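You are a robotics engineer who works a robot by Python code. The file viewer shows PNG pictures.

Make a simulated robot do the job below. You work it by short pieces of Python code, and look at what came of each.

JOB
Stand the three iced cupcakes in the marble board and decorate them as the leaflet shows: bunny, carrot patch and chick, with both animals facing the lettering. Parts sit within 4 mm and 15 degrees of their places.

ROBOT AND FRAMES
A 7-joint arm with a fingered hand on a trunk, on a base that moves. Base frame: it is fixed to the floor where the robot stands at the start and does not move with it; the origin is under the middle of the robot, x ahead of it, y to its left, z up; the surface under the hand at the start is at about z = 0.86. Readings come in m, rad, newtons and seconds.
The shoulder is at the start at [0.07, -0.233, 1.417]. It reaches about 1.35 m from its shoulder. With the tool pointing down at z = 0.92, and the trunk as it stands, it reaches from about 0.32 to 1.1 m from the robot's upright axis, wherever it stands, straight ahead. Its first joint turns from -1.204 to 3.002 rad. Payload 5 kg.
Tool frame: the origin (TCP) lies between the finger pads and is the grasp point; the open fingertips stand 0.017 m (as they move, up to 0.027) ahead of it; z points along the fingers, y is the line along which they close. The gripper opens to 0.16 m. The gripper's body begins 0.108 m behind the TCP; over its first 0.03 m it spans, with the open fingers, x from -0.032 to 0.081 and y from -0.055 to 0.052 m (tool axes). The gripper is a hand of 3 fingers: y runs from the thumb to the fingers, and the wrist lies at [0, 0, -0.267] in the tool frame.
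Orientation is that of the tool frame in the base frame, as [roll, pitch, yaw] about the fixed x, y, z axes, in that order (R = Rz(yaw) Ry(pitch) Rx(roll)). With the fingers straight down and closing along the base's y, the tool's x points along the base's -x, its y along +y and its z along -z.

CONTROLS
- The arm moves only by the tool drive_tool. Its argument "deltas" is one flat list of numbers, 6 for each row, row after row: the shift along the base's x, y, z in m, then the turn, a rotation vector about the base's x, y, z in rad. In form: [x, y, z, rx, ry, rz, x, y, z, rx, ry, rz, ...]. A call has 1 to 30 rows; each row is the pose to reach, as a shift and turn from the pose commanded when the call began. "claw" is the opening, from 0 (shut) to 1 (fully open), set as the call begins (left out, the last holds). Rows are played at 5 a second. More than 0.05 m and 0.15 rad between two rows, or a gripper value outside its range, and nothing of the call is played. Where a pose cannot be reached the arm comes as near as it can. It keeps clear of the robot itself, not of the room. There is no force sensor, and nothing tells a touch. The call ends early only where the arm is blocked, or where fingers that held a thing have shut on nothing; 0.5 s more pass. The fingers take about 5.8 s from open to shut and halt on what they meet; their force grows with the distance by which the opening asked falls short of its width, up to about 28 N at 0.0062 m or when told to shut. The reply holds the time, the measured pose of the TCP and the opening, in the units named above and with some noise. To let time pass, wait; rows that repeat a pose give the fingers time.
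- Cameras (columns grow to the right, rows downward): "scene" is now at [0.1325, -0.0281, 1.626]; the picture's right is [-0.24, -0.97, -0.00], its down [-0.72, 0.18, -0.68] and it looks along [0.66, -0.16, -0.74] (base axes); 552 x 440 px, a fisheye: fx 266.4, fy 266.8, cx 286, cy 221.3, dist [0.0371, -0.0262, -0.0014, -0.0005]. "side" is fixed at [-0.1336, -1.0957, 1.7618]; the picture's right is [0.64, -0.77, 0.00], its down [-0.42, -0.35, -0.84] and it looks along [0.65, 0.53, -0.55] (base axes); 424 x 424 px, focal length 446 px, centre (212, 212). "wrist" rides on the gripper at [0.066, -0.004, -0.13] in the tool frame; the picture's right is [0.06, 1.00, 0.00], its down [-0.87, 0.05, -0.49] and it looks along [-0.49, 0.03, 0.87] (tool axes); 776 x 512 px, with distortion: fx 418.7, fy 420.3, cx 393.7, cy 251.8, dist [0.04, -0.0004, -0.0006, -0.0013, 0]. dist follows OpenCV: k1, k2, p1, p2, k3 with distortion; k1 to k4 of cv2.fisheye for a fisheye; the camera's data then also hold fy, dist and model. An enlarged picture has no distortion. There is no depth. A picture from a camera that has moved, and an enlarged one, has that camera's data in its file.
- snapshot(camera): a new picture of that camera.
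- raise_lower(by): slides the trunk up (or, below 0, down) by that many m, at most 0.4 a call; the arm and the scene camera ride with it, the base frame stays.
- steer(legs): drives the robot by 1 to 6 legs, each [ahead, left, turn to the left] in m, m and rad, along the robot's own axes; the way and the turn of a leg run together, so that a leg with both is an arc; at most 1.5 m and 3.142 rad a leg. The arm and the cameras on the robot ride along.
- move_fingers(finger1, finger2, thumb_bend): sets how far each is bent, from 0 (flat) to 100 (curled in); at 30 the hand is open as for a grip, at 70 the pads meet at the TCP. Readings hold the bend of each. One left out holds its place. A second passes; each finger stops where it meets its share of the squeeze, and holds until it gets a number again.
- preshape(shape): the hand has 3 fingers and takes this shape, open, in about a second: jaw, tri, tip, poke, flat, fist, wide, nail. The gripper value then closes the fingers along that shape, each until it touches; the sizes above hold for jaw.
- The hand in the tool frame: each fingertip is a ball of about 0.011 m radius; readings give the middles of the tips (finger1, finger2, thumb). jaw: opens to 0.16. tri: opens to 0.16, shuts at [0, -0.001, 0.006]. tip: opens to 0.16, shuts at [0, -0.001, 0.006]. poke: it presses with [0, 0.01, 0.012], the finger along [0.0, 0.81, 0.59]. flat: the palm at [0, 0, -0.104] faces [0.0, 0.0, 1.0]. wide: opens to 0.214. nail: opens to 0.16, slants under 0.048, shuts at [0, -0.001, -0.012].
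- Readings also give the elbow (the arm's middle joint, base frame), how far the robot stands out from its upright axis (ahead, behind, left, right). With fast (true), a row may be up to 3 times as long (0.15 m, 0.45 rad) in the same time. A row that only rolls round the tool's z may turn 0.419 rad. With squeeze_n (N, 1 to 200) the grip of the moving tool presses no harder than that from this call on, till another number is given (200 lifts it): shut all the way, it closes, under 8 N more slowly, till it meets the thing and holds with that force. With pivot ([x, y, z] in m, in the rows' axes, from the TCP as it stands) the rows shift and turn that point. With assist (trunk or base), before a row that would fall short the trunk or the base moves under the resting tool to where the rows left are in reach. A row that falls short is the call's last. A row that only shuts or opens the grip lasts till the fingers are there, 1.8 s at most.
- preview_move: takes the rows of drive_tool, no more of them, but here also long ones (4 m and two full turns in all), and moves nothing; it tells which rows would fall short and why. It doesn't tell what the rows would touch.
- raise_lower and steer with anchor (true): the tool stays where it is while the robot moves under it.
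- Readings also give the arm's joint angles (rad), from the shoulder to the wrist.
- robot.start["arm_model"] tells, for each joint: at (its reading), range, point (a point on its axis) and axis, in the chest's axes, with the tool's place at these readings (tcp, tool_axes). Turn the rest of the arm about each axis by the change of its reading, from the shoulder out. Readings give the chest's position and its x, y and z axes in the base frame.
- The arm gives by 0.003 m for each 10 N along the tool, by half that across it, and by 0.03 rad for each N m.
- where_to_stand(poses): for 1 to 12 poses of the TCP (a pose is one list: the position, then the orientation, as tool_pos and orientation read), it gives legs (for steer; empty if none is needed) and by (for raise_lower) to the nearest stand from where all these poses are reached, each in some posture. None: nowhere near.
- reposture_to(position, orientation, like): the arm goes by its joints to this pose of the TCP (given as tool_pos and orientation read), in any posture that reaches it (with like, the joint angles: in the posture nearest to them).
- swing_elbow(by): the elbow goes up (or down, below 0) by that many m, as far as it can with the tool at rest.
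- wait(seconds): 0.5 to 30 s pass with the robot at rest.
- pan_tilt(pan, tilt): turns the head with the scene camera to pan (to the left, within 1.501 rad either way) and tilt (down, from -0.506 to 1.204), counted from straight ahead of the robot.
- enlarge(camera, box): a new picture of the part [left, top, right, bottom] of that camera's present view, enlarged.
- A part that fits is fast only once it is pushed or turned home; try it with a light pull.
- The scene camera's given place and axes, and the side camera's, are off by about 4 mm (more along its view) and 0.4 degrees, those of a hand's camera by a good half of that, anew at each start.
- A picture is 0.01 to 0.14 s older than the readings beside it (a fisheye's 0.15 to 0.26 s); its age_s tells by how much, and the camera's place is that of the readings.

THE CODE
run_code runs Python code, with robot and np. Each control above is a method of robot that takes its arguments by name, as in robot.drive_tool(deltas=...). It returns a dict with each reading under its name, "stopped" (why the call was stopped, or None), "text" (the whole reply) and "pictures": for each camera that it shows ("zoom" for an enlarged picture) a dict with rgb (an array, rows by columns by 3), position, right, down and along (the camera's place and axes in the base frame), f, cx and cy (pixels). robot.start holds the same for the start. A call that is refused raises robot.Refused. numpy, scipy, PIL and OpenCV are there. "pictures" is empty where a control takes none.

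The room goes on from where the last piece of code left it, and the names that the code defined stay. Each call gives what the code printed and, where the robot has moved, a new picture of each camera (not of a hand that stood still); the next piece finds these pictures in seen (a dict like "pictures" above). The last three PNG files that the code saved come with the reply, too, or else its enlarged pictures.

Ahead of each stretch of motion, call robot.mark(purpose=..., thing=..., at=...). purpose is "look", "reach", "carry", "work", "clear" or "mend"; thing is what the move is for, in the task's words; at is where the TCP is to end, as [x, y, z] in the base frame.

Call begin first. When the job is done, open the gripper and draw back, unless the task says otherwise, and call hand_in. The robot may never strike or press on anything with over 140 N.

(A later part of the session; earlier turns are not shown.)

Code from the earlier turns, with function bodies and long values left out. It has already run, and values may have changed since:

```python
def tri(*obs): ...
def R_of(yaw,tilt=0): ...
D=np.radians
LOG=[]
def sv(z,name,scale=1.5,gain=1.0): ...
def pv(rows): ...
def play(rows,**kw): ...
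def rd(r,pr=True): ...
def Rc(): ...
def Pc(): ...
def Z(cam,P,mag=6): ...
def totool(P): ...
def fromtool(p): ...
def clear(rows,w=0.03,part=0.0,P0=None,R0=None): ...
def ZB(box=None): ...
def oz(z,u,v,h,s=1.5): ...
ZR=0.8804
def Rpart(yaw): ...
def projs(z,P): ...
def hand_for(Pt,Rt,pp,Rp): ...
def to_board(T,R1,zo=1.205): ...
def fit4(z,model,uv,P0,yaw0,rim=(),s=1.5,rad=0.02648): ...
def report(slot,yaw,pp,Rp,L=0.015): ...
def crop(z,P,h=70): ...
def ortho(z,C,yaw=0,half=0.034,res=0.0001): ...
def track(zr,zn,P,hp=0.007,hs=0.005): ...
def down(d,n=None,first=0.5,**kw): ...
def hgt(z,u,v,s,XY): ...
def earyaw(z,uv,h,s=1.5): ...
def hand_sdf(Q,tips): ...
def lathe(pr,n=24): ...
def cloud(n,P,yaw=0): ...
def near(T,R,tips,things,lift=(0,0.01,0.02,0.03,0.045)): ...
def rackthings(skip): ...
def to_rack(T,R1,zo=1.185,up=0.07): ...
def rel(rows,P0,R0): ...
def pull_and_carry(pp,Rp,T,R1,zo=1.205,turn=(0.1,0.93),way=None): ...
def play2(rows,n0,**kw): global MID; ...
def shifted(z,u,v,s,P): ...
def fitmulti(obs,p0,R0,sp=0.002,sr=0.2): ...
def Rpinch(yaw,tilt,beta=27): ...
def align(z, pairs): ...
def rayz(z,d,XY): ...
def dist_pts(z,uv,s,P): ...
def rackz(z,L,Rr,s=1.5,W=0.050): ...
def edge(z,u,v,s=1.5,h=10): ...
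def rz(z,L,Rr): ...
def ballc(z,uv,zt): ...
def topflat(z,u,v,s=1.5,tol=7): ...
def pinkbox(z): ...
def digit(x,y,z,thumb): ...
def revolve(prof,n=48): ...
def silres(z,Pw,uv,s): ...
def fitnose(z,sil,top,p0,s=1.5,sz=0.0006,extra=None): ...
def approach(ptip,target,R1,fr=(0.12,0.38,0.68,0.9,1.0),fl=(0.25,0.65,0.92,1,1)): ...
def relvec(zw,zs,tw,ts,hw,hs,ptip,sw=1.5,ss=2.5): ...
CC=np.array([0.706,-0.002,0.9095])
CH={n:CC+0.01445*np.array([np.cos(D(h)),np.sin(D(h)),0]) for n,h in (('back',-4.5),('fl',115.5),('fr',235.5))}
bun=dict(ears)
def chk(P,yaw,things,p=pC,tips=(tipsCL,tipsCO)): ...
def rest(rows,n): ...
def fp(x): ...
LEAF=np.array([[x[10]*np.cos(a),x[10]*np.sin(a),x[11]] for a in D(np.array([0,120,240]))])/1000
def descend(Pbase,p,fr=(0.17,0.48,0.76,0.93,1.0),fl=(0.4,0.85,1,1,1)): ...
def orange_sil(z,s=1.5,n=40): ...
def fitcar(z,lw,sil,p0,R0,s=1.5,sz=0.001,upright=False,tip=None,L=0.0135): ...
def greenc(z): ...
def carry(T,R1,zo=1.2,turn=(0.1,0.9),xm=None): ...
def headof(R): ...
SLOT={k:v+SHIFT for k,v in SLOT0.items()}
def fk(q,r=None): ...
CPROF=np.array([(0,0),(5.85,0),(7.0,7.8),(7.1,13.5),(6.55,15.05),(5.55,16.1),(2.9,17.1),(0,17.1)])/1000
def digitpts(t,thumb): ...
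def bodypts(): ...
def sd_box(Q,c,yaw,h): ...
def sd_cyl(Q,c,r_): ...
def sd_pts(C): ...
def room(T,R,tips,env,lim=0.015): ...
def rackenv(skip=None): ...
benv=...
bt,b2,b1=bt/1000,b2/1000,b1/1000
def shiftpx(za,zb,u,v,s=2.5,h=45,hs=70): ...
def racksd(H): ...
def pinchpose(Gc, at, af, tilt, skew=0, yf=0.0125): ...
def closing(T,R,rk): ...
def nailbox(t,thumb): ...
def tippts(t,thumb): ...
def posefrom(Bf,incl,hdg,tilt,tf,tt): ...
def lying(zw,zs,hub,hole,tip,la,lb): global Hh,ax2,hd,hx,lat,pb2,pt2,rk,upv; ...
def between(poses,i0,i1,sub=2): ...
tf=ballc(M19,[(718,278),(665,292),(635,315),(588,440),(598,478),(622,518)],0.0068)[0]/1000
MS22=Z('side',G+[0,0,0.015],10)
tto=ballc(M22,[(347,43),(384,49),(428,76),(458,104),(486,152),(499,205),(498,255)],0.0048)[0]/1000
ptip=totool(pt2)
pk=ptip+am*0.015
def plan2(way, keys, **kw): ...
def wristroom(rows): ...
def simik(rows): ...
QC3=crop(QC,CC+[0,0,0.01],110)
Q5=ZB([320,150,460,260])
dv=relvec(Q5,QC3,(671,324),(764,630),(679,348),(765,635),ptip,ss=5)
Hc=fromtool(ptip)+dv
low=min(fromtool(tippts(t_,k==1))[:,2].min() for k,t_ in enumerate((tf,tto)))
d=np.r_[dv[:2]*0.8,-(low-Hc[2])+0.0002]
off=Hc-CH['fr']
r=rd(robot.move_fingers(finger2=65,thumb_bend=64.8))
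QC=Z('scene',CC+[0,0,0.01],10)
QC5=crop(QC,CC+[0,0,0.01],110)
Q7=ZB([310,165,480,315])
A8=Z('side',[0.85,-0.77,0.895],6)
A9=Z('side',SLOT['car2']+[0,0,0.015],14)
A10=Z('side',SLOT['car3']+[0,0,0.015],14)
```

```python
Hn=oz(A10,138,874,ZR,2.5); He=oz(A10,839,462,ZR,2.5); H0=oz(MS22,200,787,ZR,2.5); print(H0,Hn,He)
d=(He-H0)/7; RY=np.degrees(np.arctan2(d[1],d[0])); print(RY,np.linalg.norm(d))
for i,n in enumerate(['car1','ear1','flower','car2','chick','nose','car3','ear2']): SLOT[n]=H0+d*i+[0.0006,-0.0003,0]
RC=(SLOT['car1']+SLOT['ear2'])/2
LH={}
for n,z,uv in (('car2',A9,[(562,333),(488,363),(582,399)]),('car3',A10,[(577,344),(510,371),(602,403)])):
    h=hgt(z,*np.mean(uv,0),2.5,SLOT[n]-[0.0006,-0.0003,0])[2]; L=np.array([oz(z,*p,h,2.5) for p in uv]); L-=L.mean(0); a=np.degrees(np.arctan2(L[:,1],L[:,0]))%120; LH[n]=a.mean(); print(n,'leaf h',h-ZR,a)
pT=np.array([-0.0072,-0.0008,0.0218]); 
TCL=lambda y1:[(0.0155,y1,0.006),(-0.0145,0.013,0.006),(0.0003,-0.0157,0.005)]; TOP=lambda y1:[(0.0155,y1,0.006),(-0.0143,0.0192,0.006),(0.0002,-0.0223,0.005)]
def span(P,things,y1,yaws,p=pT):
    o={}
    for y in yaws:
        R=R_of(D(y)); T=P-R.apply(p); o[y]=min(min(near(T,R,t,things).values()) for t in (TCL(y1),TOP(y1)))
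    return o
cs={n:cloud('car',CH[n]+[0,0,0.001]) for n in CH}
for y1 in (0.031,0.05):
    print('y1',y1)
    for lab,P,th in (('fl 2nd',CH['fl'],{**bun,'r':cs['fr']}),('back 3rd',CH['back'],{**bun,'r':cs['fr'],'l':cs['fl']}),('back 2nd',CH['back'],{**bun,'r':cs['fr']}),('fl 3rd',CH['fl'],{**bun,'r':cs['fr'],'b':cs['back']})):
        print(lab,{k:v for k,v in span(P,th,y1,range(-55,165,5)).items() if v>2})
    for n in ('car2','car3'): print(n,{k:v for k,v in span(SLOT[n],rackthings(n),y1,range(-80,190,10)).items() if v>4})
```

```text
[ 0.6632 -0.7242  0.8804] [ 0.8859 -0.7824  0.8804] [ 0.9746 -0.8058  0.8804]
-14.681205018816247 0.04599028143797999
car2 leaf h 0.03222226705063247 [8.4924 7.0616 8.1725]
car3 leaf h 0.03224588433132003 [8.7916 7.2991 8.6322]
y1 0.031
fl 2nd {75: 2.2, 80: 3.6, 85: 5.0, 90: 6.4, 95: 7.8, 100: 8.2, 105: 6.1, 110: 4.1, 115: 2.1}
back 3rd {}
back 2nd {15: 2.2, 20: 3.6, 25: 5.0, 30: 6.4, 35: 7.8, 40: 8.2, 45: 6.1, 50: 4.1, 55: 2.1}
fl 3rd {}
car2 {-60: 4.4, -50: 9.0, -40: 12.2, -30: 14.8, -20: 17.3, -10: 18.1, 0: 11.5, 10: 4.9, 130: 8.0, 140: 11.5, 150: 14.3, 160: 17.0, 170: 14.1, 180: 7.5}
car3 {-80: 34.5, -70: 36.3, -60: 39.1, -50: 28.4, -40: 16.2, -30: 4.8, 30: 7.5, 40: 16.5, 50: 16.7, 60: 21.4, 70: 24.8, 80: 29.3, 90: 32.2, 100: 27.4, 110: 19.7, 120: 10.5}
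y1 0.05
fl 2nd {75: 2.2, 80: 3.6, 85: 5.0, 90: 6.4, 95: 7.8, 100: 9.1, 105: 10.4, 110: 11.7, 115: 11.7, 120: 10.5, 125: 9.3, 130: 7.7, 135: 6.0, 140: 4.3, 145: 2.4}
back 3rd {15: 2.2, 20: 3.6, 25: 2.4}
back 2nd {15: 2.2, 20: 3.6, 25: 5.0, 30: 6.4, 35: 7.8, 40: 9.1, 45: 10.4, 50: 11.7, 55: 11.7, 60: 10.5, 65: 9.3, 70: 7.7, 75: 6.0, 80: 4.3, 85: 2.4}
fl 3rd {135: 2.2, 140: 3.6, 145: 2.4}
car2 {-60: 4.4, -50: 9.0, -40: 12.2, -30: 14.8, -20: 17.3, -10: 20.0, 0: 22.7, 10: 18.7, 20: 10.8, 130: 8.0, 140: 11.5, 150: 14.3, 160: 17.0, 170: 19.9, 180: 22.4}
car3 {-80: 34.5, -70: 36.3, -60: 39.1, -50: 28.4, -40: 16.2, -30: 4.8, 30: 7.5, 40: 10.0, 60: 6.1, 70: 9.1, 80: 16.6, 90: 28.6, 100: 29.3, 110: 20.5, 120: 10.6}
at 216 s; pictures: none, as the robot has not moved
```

```python
R1=R_of(D(81)); T=SLOT['car3']+[0,0,0.0015]-R1.apply(pT)+[0,0,0.022]; P=Pc(); zo=1.19
way=[P+[0,0,0.13],[0.745,-0.04,zo],[0.84,-0.42,zo],[0.90,T[1]+0.05,zo-0.04],T+[0,0,0.08],T]
rows=plan2(way,[(0.035,Rc()),(0.3,R_of(D(92))),(0.8,R1),(1,R1)],v0=0.004); t=pv(rows); c=clear(rows,0.055); E=simik(np.vstack([rows[1::3],rows[-1]])); print(E[:,2],wristroom(rows).min()); print(rows[:4])
if 'fall short: row' not in t and c>0.02:
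    robot.mark(purpose='reach',thing='carrot',at=[float(x) for x in T-[0,0,0.022]])
    play2(rows,4)
    BT=[300,175,470,315]
    U1=ZB(BT); sv(U1,'a.png',1.5,1.2); print(Pc(),T)
    US=Z('side',SLOT['car3']+[0,0,0.025],12); sv(US,'b.png',2.5,1.2)
    XS6=Z('side',CC+[0,0,0.015],14); sv(XS6,'c.png',2.5,1.3)
```

```text
28 rows: every row is in reach
clearance {'syr': 0.042, 'cupl': 0.204, 'plunger': 0.141, 'barrel': 0.041}
[1.3799 1.5612 1.6882 1.6968 1.6867 1.6679 1.6491 1.6165 1.5498 1.5258] 0.1
[[ 0.      0.      0.0126 -0.0045  0.0015 -0.001 ]
 [ 0.      0.      0.0403 -0.023   0.0078 -0.0052]
 [ 0.0005 -0.0002  0.0828 -0.0867  0.0293 -0.0198]
 [ 0.0059 -0.0019  0.1292 -0.1808  0.0611 -0.0413]]
stopped None t 222.4 pos [ 0.9295 -0.8007  0.9249] ori [-3.14   0.004 -1.722] w 0.0433
   q [ 1.62   0.876 -2.203  1.356 -0.986  0.143 -1.115] elbow [ 0.5566 -0.8199  1.5179] base [0.25, -0.0921, -0.206] chest [0.2537, -0.1021, 1.5195]
   tips [[0.015, 0.0318, 0.0056], [-0.0151, 0.0209, 0.0055], [-0.0005, -0.0239, 0.0047]] bend [59.0, 65.0, 64.0]
[ 0.9281 -0.8022  0.9255] [ 0.9288 -0.8014  0.9257]
at 222 s; pictures: scene, wrist, side, a.png, b.png, c.png
```

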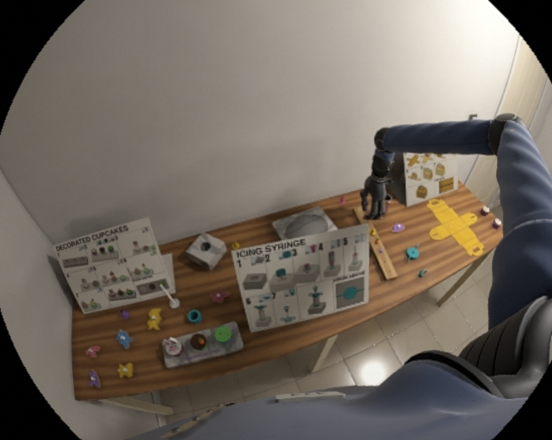

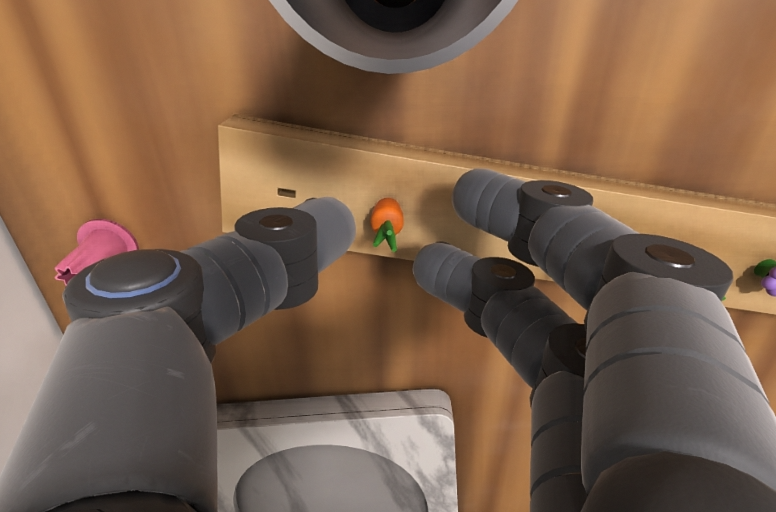

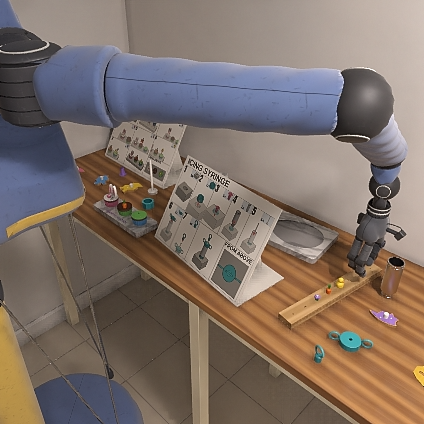

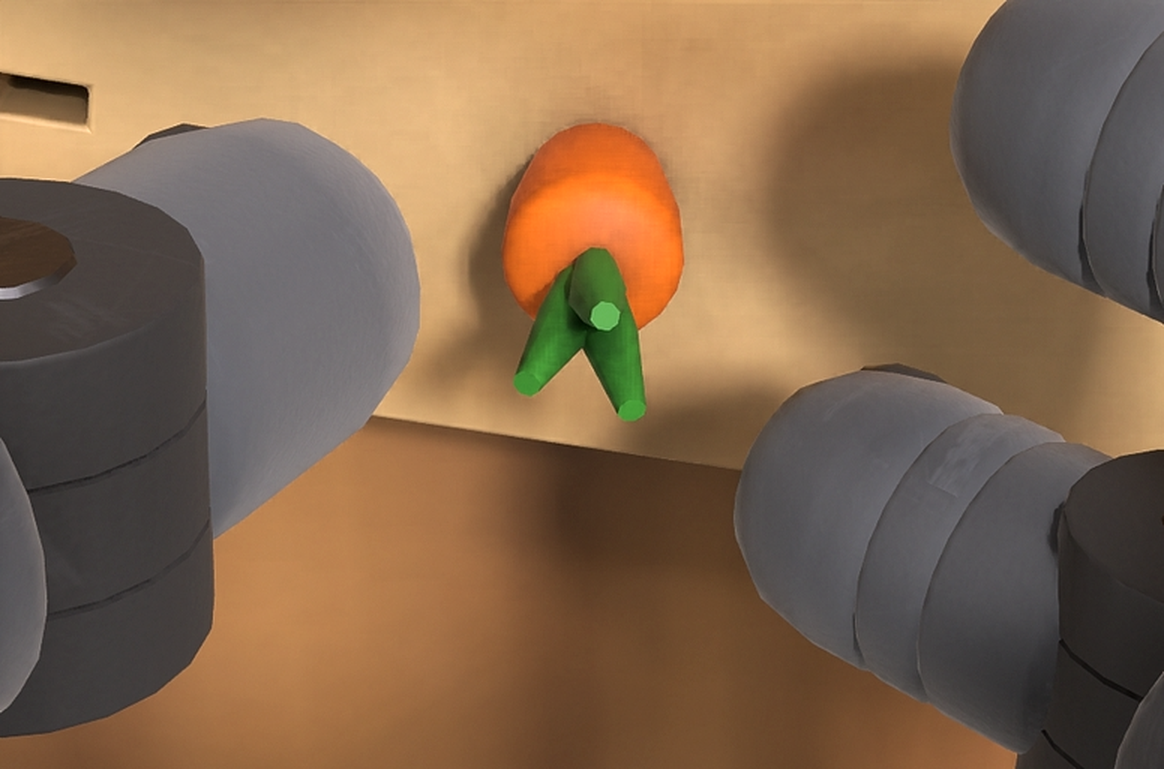

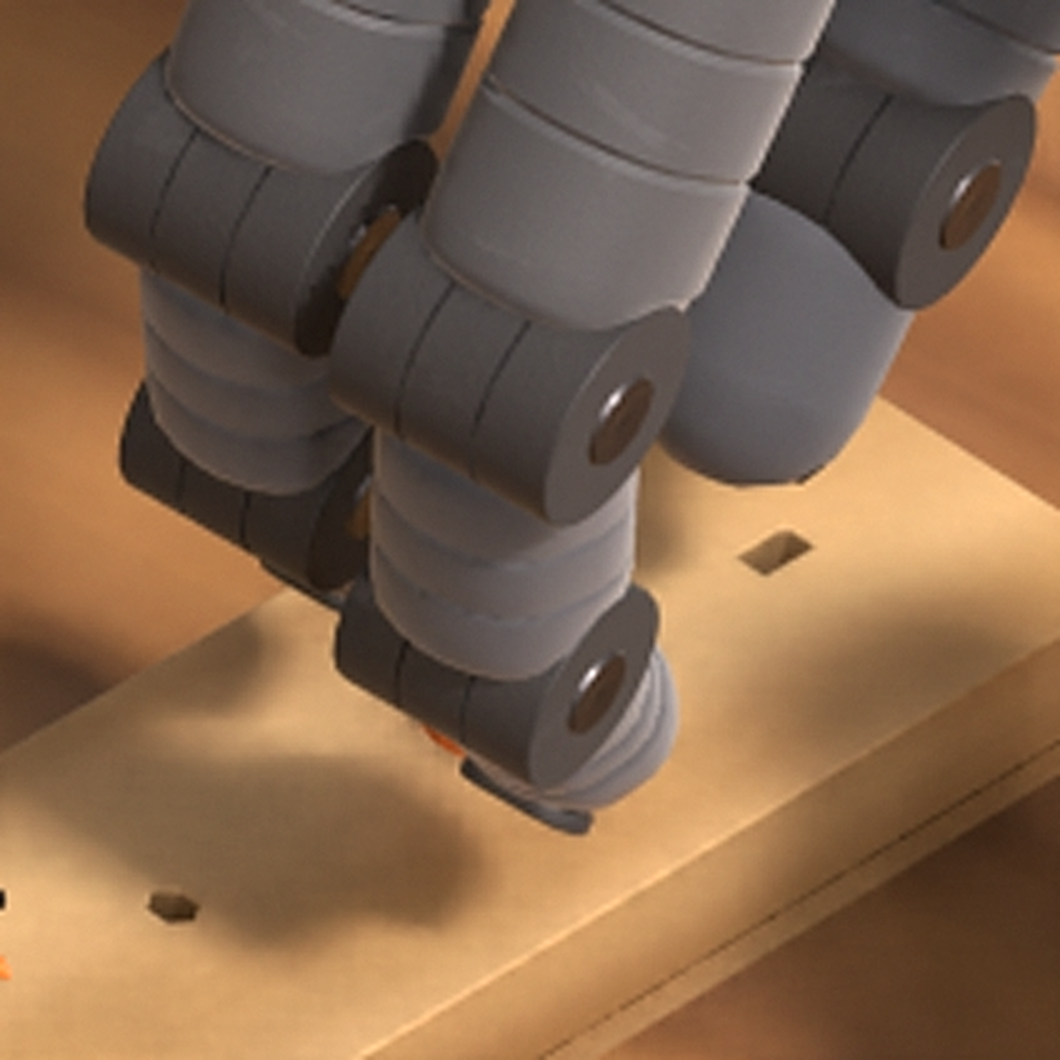

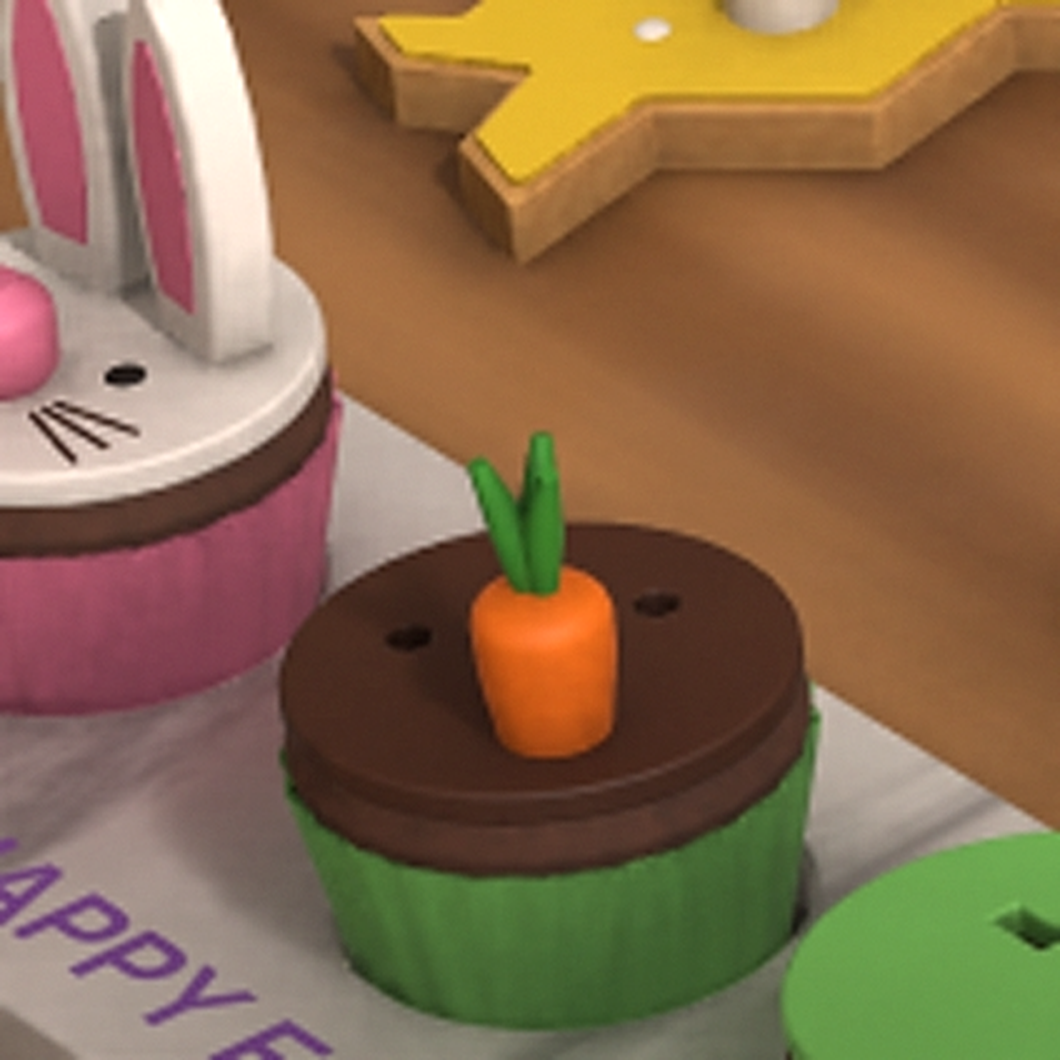

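```python
import inspect
print(LEAF,CPROF)
sv(U1,'a.png')
```

```text
[[ 0.0044  0.      0.032 ]
 [-0.0022  0.0038  0.032 ]
 [-0.0022 -0.0038  0.032 ]] [[0.     0.    ]
 [0.0058 0.    ]
 [0.007  0.0078]
 [0.0071 0.0135]
 [0.0065 0.0151]
 [0.0056 0.0161]
 [0.0029 0.0171]
 [0.     0.0171]]
at 222 s; pictures: a.png
```

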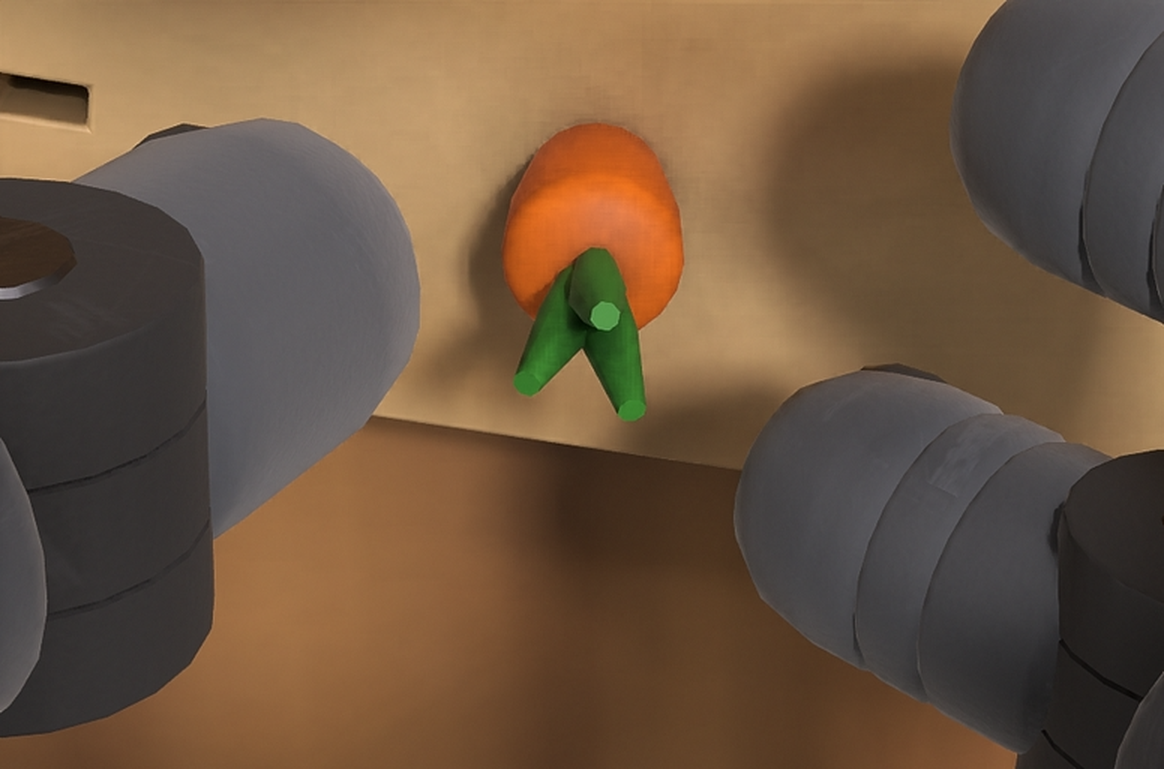

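```python
sil=[(598,123),(630,131),(657,157),(678,210),(684,255),(675,293),(645,325),(530,315),(507,280),(503,245),(511,200),(533,155),(560,131)]
lw=[(527,381),(631,409),(604,316)]
for sz in (0.0001,0.001,0.01):
    p0=totool(np.r_[SLOT['car3'][:2],ZR+0.0015]); R0=Rc().inv()*Rpart(8)
    p,R=fitcar(U1,lw,sil,p0,R0,sz=sz,upright=True); print(fromtool(p))
print(pT,Pc(),LOG[-1].keys())
print(LOG[-1].get('fingertips'))
```

```text
base [-7.4 -1.3 43.7] mid [-7.4 -1.4 28.7] up [ 0.003 -0.005 -1.   ] tilt 0.3 leaf heading 8.6 rms 1.09
[ 0.9306 -0.7949  0.8818]
base [-8.2 -1.3 45.3] mid [-8.2 -1.4 30.3] up [-0.    -0.005 -1.   ] tilt 0.3 leaf heading 8.6 rms 0.79
[ 0.9307 -0.7942  0.8802]
base [-8.4 -1.3 45.9] mid [-8.4 -1.4 30.9] up [-0.001 -0.005 -1.   ] tilt 0.3 leaf heading 8.6 rms 0.66
[ 0.9308 -0.7939  0.8796]
[-0.0072 -0.0008  0.0218] [ 0.9281 -0.8022  0.9255] dict_keys(['stopped', 'text', 't', 'tool_pos', 'orientation', 'grip_width', 'shape', 'bend', 'fingertips', 'joint angles', 'elbow', "joints allow a turn about the tool's z of", 'trunk travel left (down, up)', 'robot x, y, heading', 'stands out', 'chest position', 'chest axes', 'head pan, tilt', 'cam'])
[[0.015, 0.0318, 0.0056], [-0.0151, 0.0209, 0.0055], [-0.0005, -0.0239, 0.0047]]
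at 222 s; pictures: none, as the robot has not moved
```

```python
PB=np.array([0.93065,-0.7945,0.8808])
robot.mark(purpose='reach',thing='carrot',at=list(map(float,PB-Rc().apply(pT))))
descend(PB,pT)
U2=ZB(BT); sv(U2,'a.png'); US2=Z('side',np.r_[SLOT['car3'][:2],ZR+0.015],10); sv(US2,'b.png',2.5)
print(Pc(),totool(PB))
```

```text
descend [  0.6326   0.6707 -22.9037]
stopped None t 223.5 pos [ 0.9291 -0.7996  0.9026] ori [-3.14   0.004 -1.722] w 0.0433
   q [ 1.583  0.86  -2.199  1.328 -0.962  0.141 -1.119] elbow [ 0.5647 -0.8147  1.5003] base [0.25, -0.0921, -0.206] chest [0.2537, -0.1022, 1.5195]
   tips [[0.015, 0.0318, 0.0056], [-0.0151, 0.0209, 0.0055], [-0.0005, -0.0239, 0.0047]] bend [59.0, 65.0, 64.0]
[ 0.9298 -0.8001  0.9037] [-0.0055  0.0001  0.0229]
at 224 s; pictures: scene, wrist, side, a.png, b.png
```

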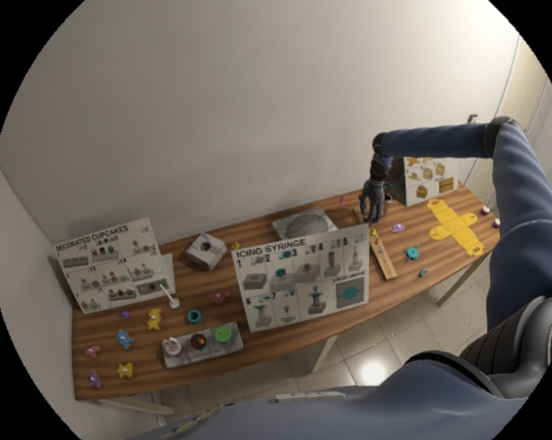

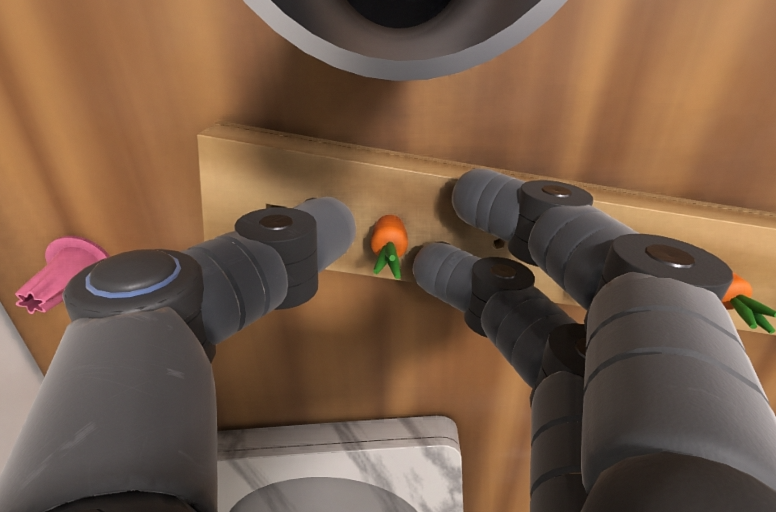

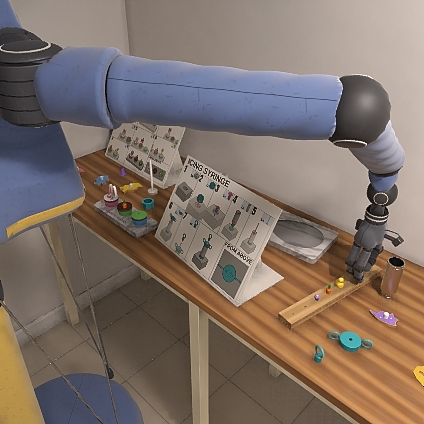

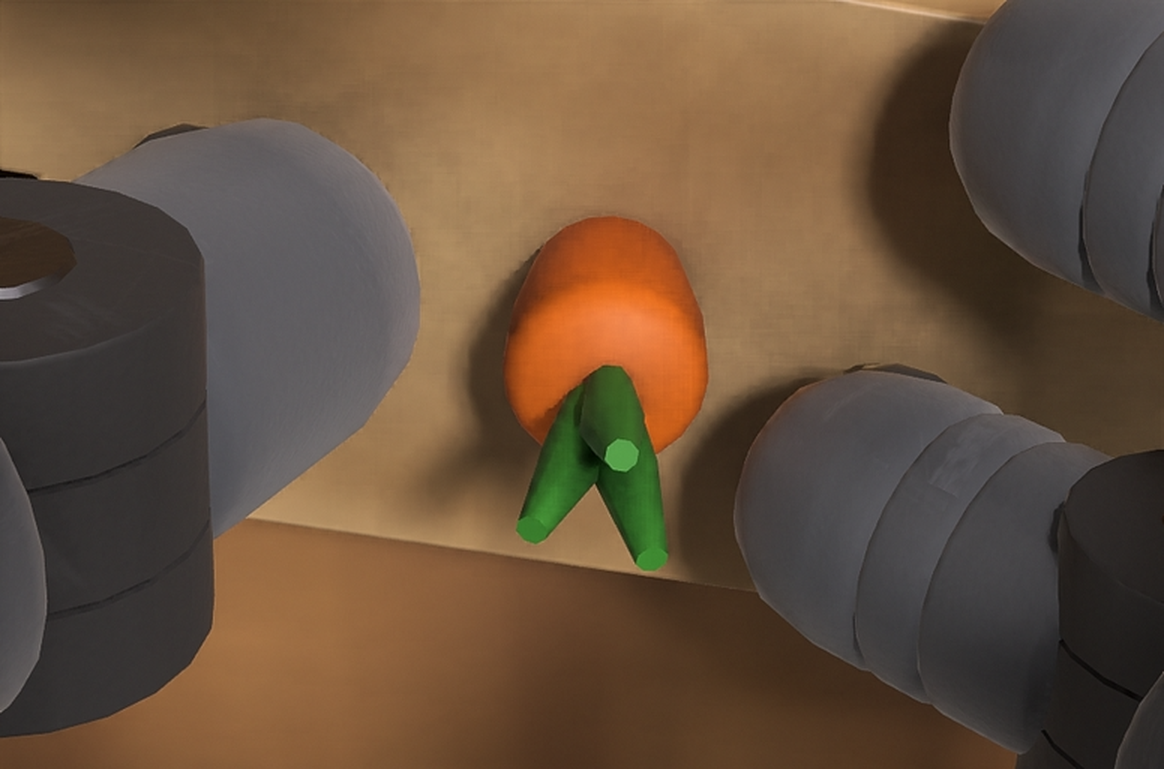

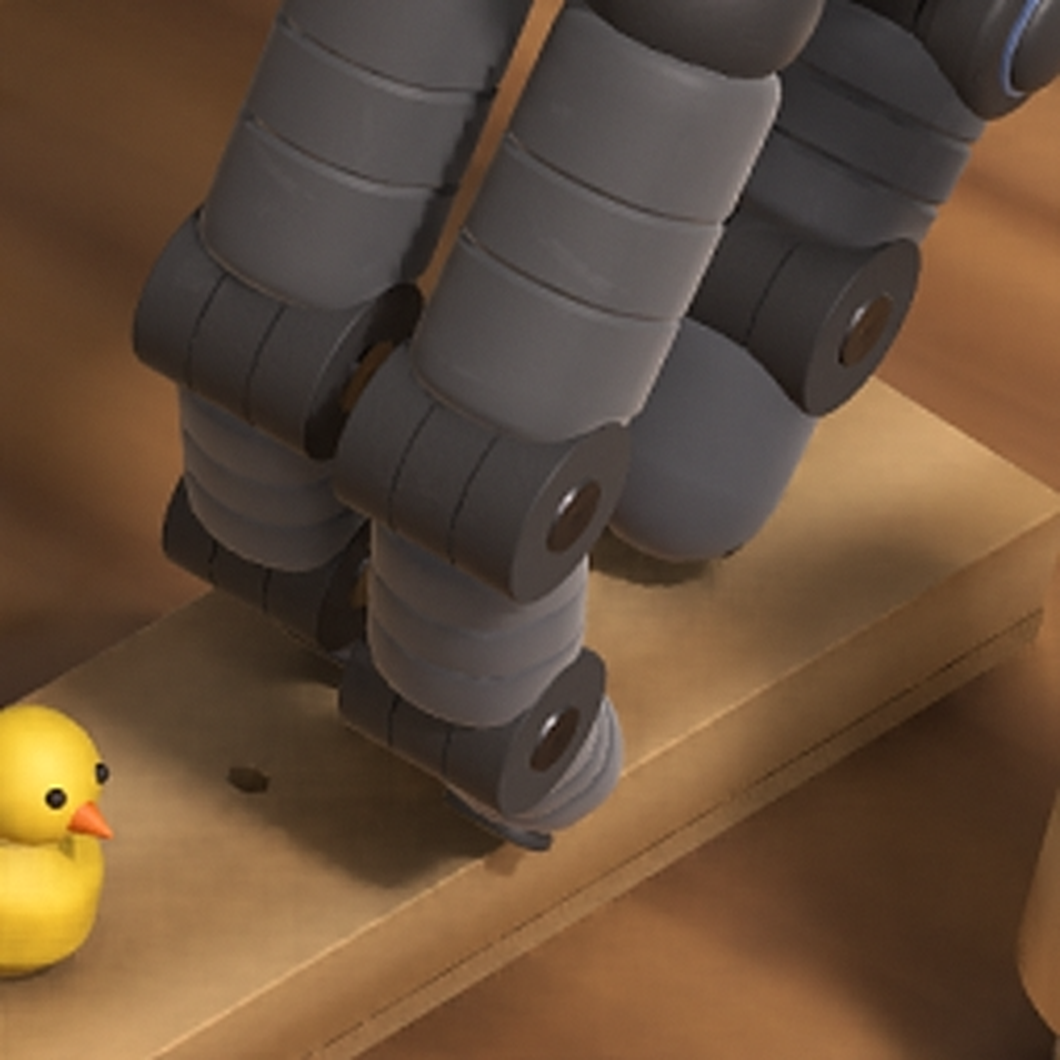

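```python
sil=[(612,216),(645,224),(676,253),(703,320),(708,370),(697,418),(668,449),(535,439),(510,402),(503,362),(513,315),(540,250),(570,224)]
lw=[(532,527),(651,557),(621,454)]
for sz in (0.0001,0.001,0.01):
    p0=totool(PB); R0=Rc().inv()*Rpart(8)
    p,R=fitcar(U2,lw,sil,p0,R0,sz=sz,upright=True); print(fromtool(p))
for a,b in zip([(527,381),(631,409),(604,316)],lw): print(tri((U1,*a,1.5),(U2,*b,1.5)))
print('thumb',ballc(U2,[(300,124),(355,156),(400,215),(419,280),(413,345),(385,400)],0.0047))
print('f2',ballc(U2,[(860,370),(800,385),(760,424),(737,480),(737,545),(762,597)],0.0055))
print(Rc().apply([0,0,1]))
```

```text
base [-6.4 -0.2 23. ] mid [-6.3 -0.2  8. ] up [ 0.002 -0.006 -1.   ] tilt 0.3 leaf heading 8.7 rms 0.94
[ 0.931  -0.7937  0.8808]
base [-6.4 -0.2 23. ] mid [-6.4 -0.2  8. ] up [ 0.002 -0.006 -1.   ] tilt 0.3 leaf heading 8.7 rms 0.94
[ 0.931  -0.7937  0.8808]
base [-6.4 -0.2 23. ] mid [-6.4 -0.2  8. ] up [ 0.002 -0.006 -1.   ] tilt 0.3 leaf heading 8.7 rms 0.94
[ 0.931  -0.7937  0.8808]
(array([ 0.9343, -0.7991,  0.9221]), array([0.0002, 0.0002]))
(array([ 0.9277, -0.7957,  0.9209]), array([0.0002, 0.0002]))
(array([ 0.9288, -0.803 ,  0.9211]), array([0.0002, 0.0002]))
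thumb (array([  0.5555, -24.7394,   4.7   ]), np.float64(11.839031372847032))
f2 (array([-13.7072,  18.8445,   5.5   ]), np.float64(9.79867085969475))
[ 0.003   0.0044 -1.    ]
at 224 s; pictures: none, as the robot has not moved
```

```python
d=Rc().apply([0.0006,0.0003,0.0011]); play([np.r_[d,0,0,0]])
U3=ZB(BT); sv(U3,'a.png'); US3=Z('side',np.r_[SLOT['car3'][:2],ZR+0.015],10); sv(US3,'b.png',2.5)
PB=np.array([0.931,-0.7937,0.8808])
print(Pc(),totool(PB)); print(shiftpx(U2,U3,610,380,1.5,h=110,hs=40), shiftpx(US2,US3,250,778,2.5,20,20))
```

```text
stopped None t 224.0 pos [ 0.9289 -0.7998  0.901 ] ori [-3.14   0.004 -1.722] w 0.0433
   q [ 1.58   0.862 -2.199  1.328 -0.96   0.14  -1.119] elbow [ 0.5643 -0.8129  1.5016] base [0.25, -0.0921, -0.206] chest [0.2536, -0.1021, 1.5195]
   tips [[0.015, 0.0318, 0.0056], [-0.0151, 0.0209, 0.0055], [-0.0005, -0.0239, 0.0047]] bend [59.0, 65.0, 64.0]
[ 0.9289 -0.8004  0.9013] [-0.0069 -0.001   0.0205]
[-11.8839  16.691 ] [-0.8691  1.1596]
at 224 s; pictures: scene, wrist, side, a.png, b.png
```

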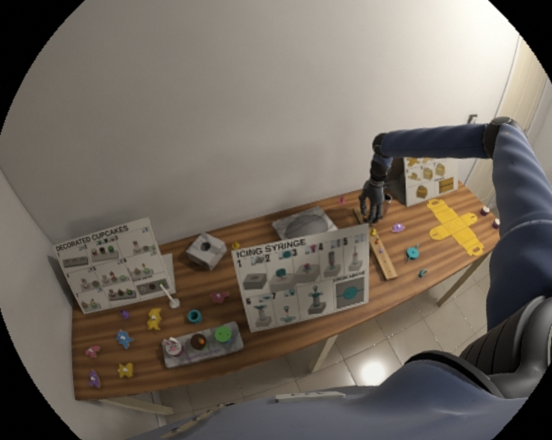

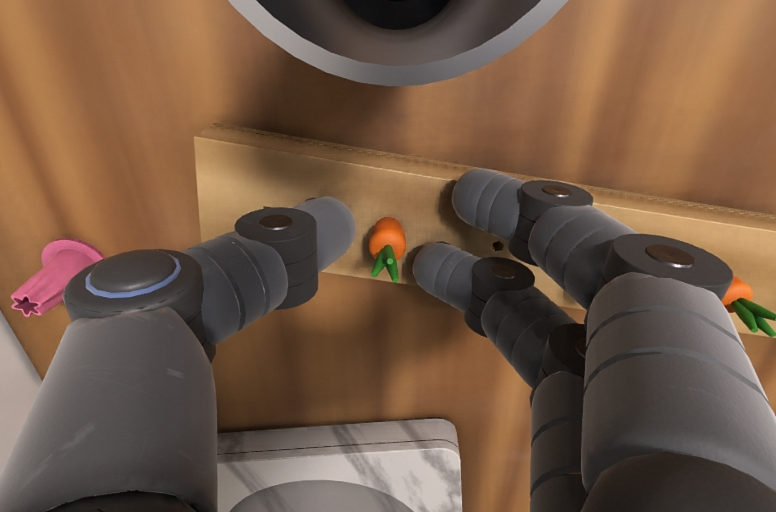

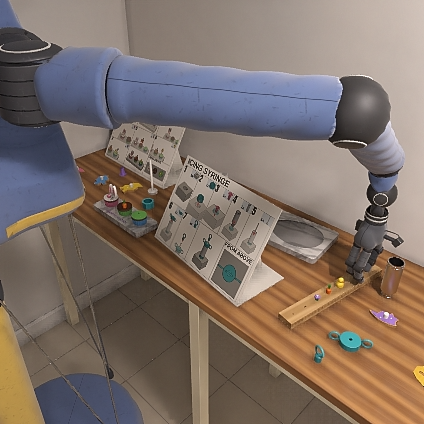

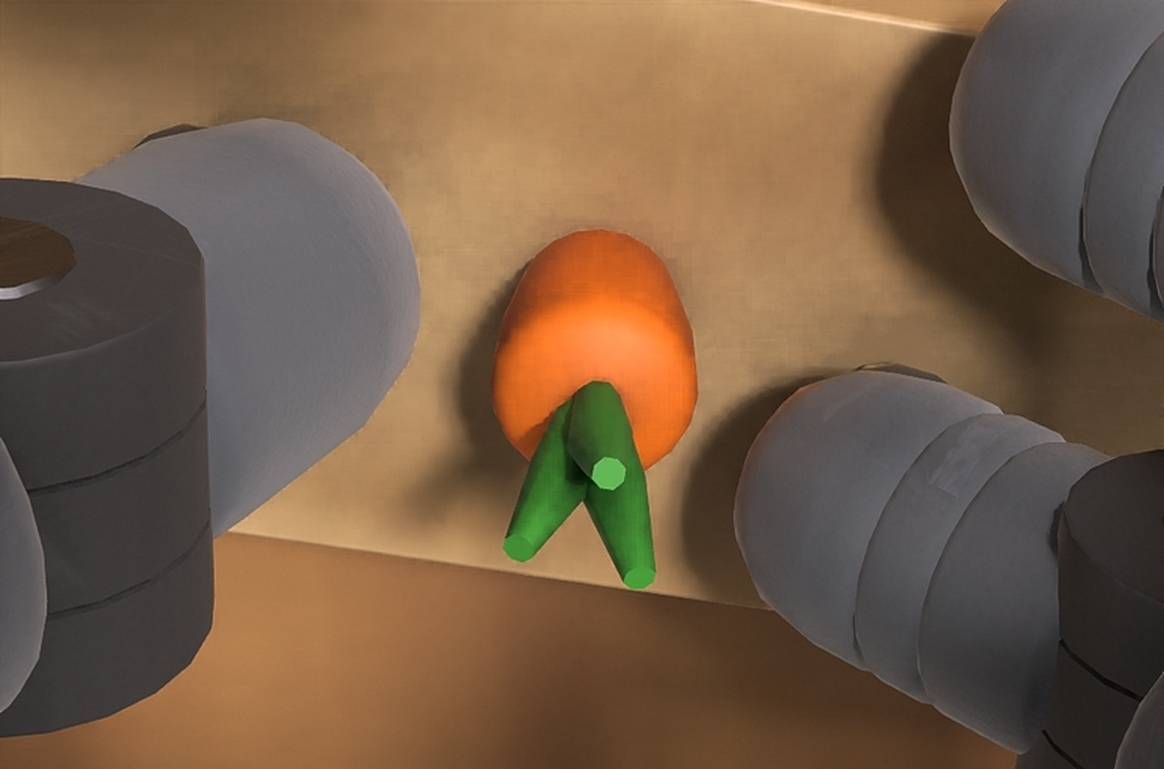

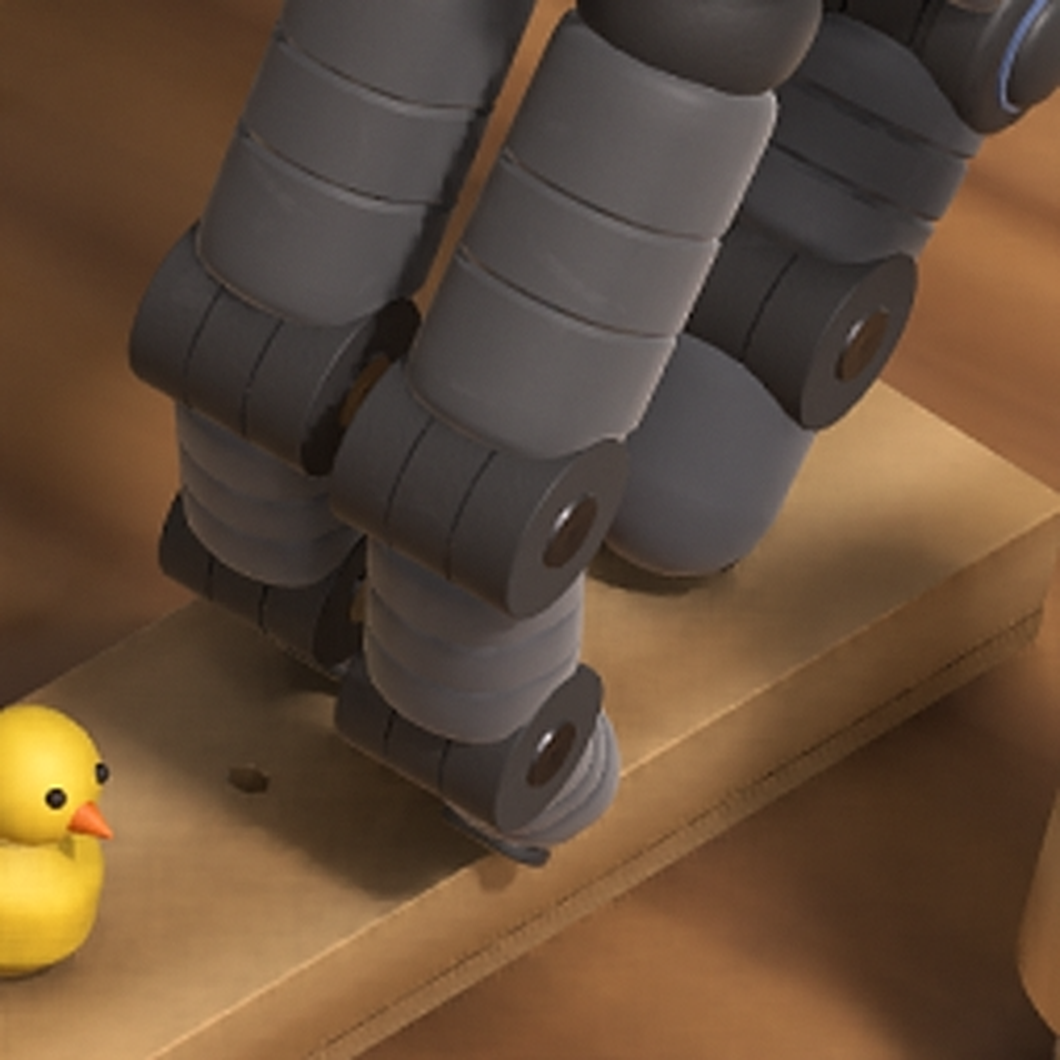

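```python
r=rd(robot.move_fingers(finger2=69,thumb_bend=68)); print(r['fingertips'],r['bend'])
U4=ZB(BT); sv(U4,'a.png'); US4=Z('side',np.r_[SLOT['car3'][:2],ZR+0.015],10); sv(US4,'b.png',2.5)
print(Pc(),totool(PB))
```

```text
stopped None t 225.2 pos [ 0.9286 -0.7998  0.9012] ori [-3.14   0.004 -1.722] w 0.0354
   q [ 1.58   0.862 -2.199  1.328 -0.958  0.141 -1.119] elbow [ 0.5643 -0.8129  1.5016] base [0.25, -0.0921, -0.206] chest [0.2534, -0.1019, 1.5195]
[[0.015, 0.0318, 0.0056], [-0.0154, 0.0152, 0.0072], [0.0, -0.0158, 0.0053]] [59.0, 68.0, 68.0]
[ 0.9286 -0.8003  0.9015] [-0.0069 -0.0013  0.0207]
at 225 s; pictures: scene, wrist, side, a.png, b.png
```

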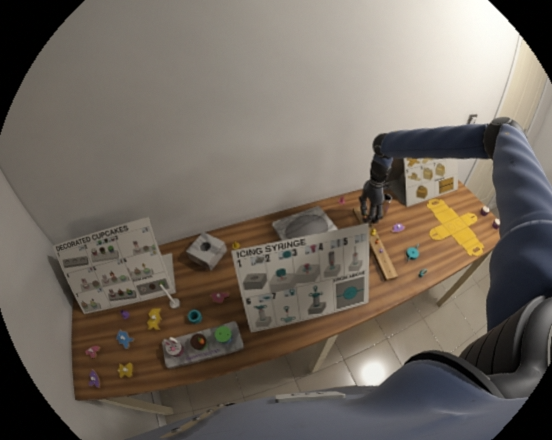

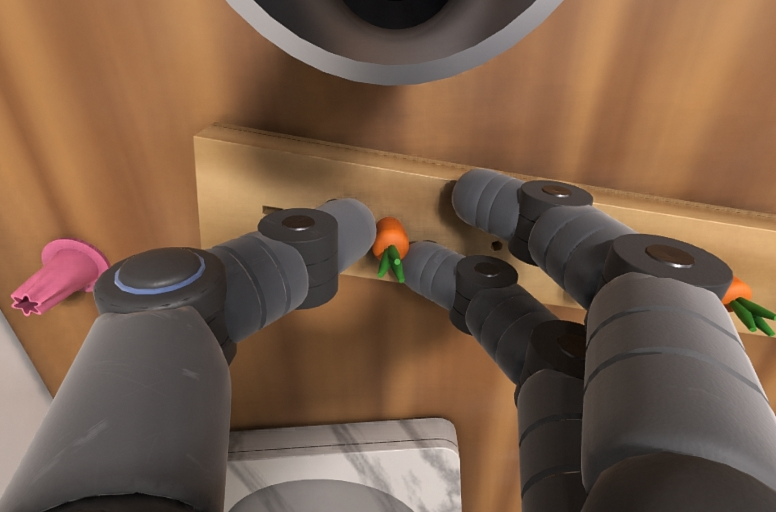

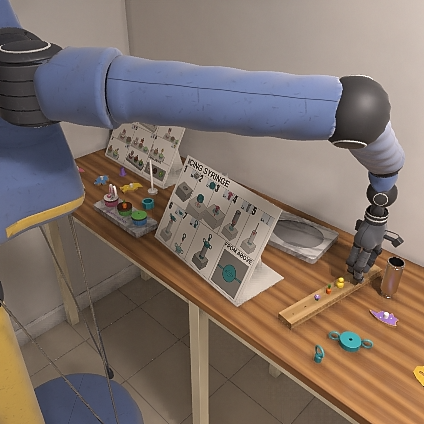

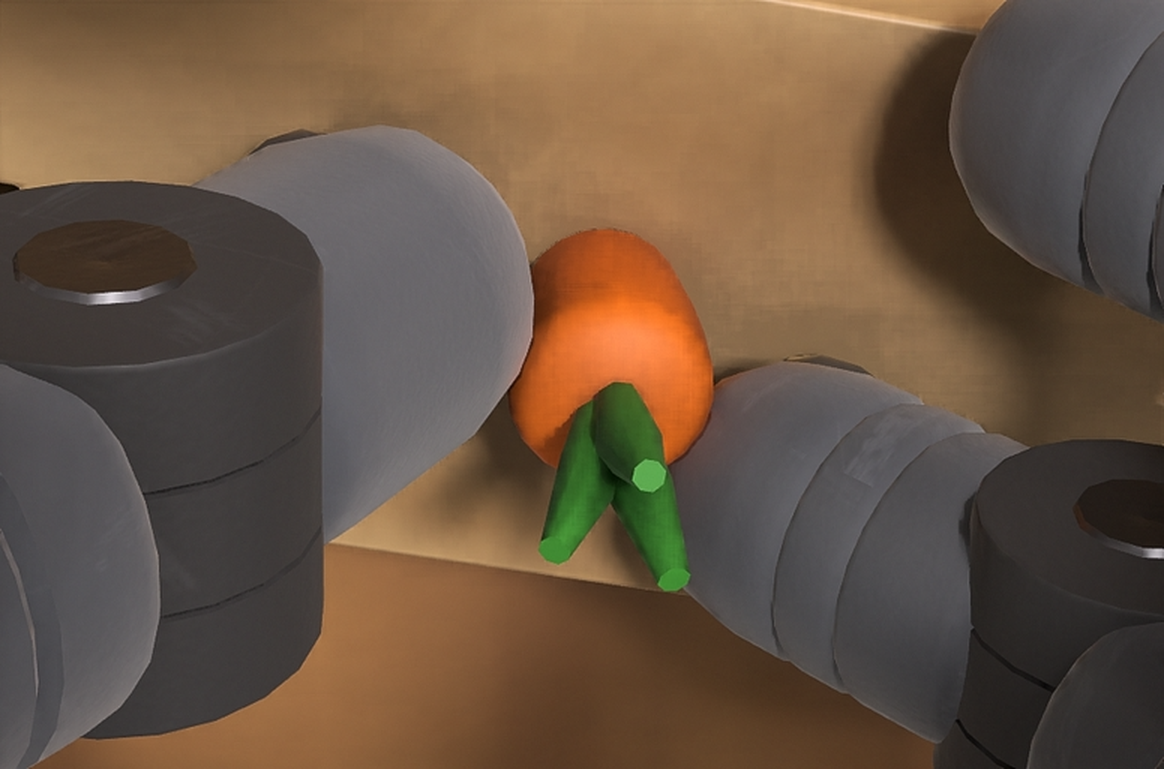

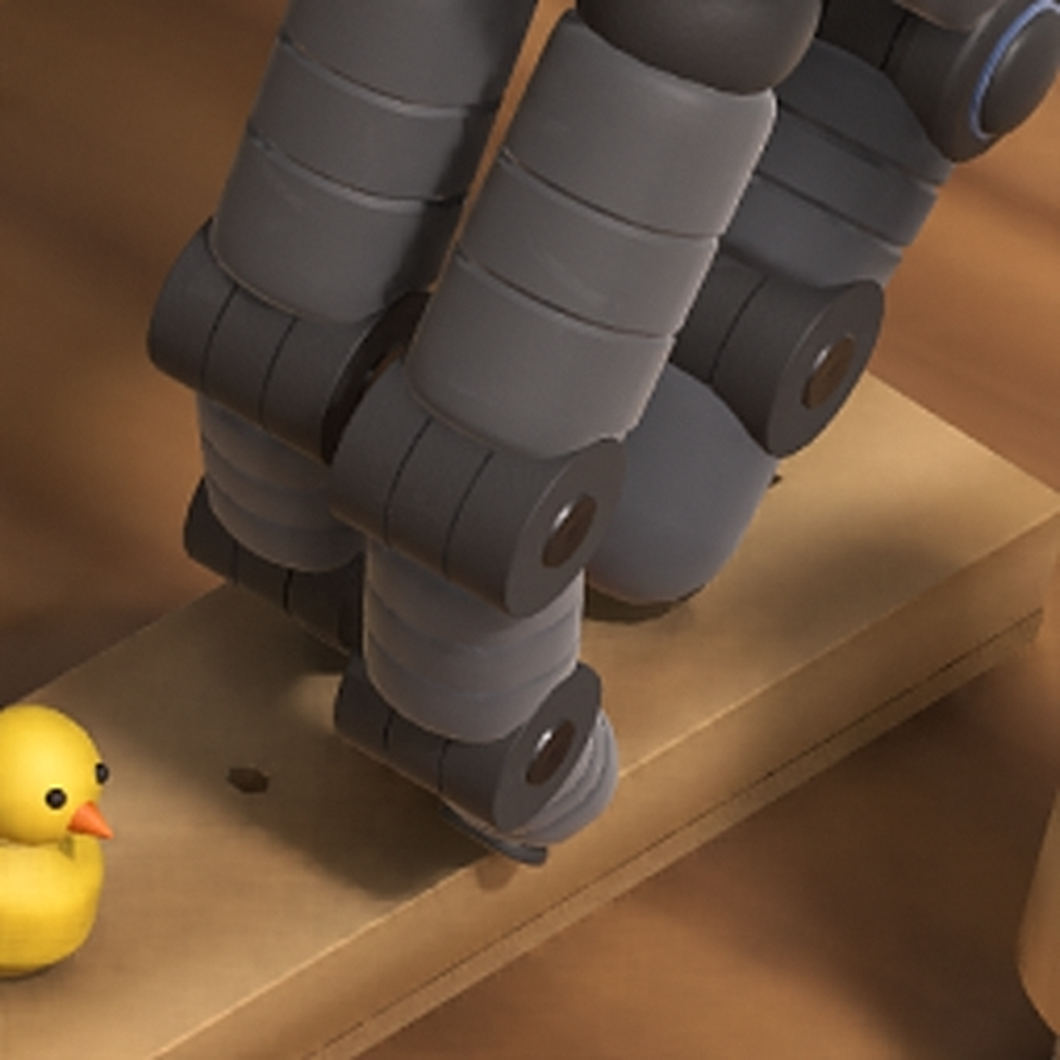

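```python
s_=robot.snapshot(camera='wrist'); print({k:s_[k] for k in s_ if k not in('pictures','text')})
U5=ZB(BT); sv(U5,'a.png')
print(shiftpx(U4,U5,620,500,1.5,h=60,hs=40),shiftpx(U4,U5,850,500,1.5,h=60,hs=40),shiftpx(U4,U5,250,300,1.5,h=60,hs=40), shiftpx(U3,U5,440,560,1.5,h=30,hs=20))
sil=[(607,228),(640,237),(668,262),(705,335),(713,385),(703,430),(675,461),(540,452),(515,418),(510,390),(545,250),(575,234)]
lw=[(555,548),(673,578),(649,476)]
p,R=fitcar(U4,lw,sil,totool(PB),Rc().inv()*Rpart(8),sz=0.001)
```

```text
{'stopped': None, 'taken': ''}
[-0.0028 -0.0127] [ 0.007  -0.0023] [0.0207 0.0102] [20.5498  0.1429]
base [-6.7 -0.5 21.4] mid [-6.7  0.3  6.4] up [-0.003  0.054 -0.999] tilt 3.1 leaf heading 6.3 rms 0.86
at 225 s; pictures: a.png
```

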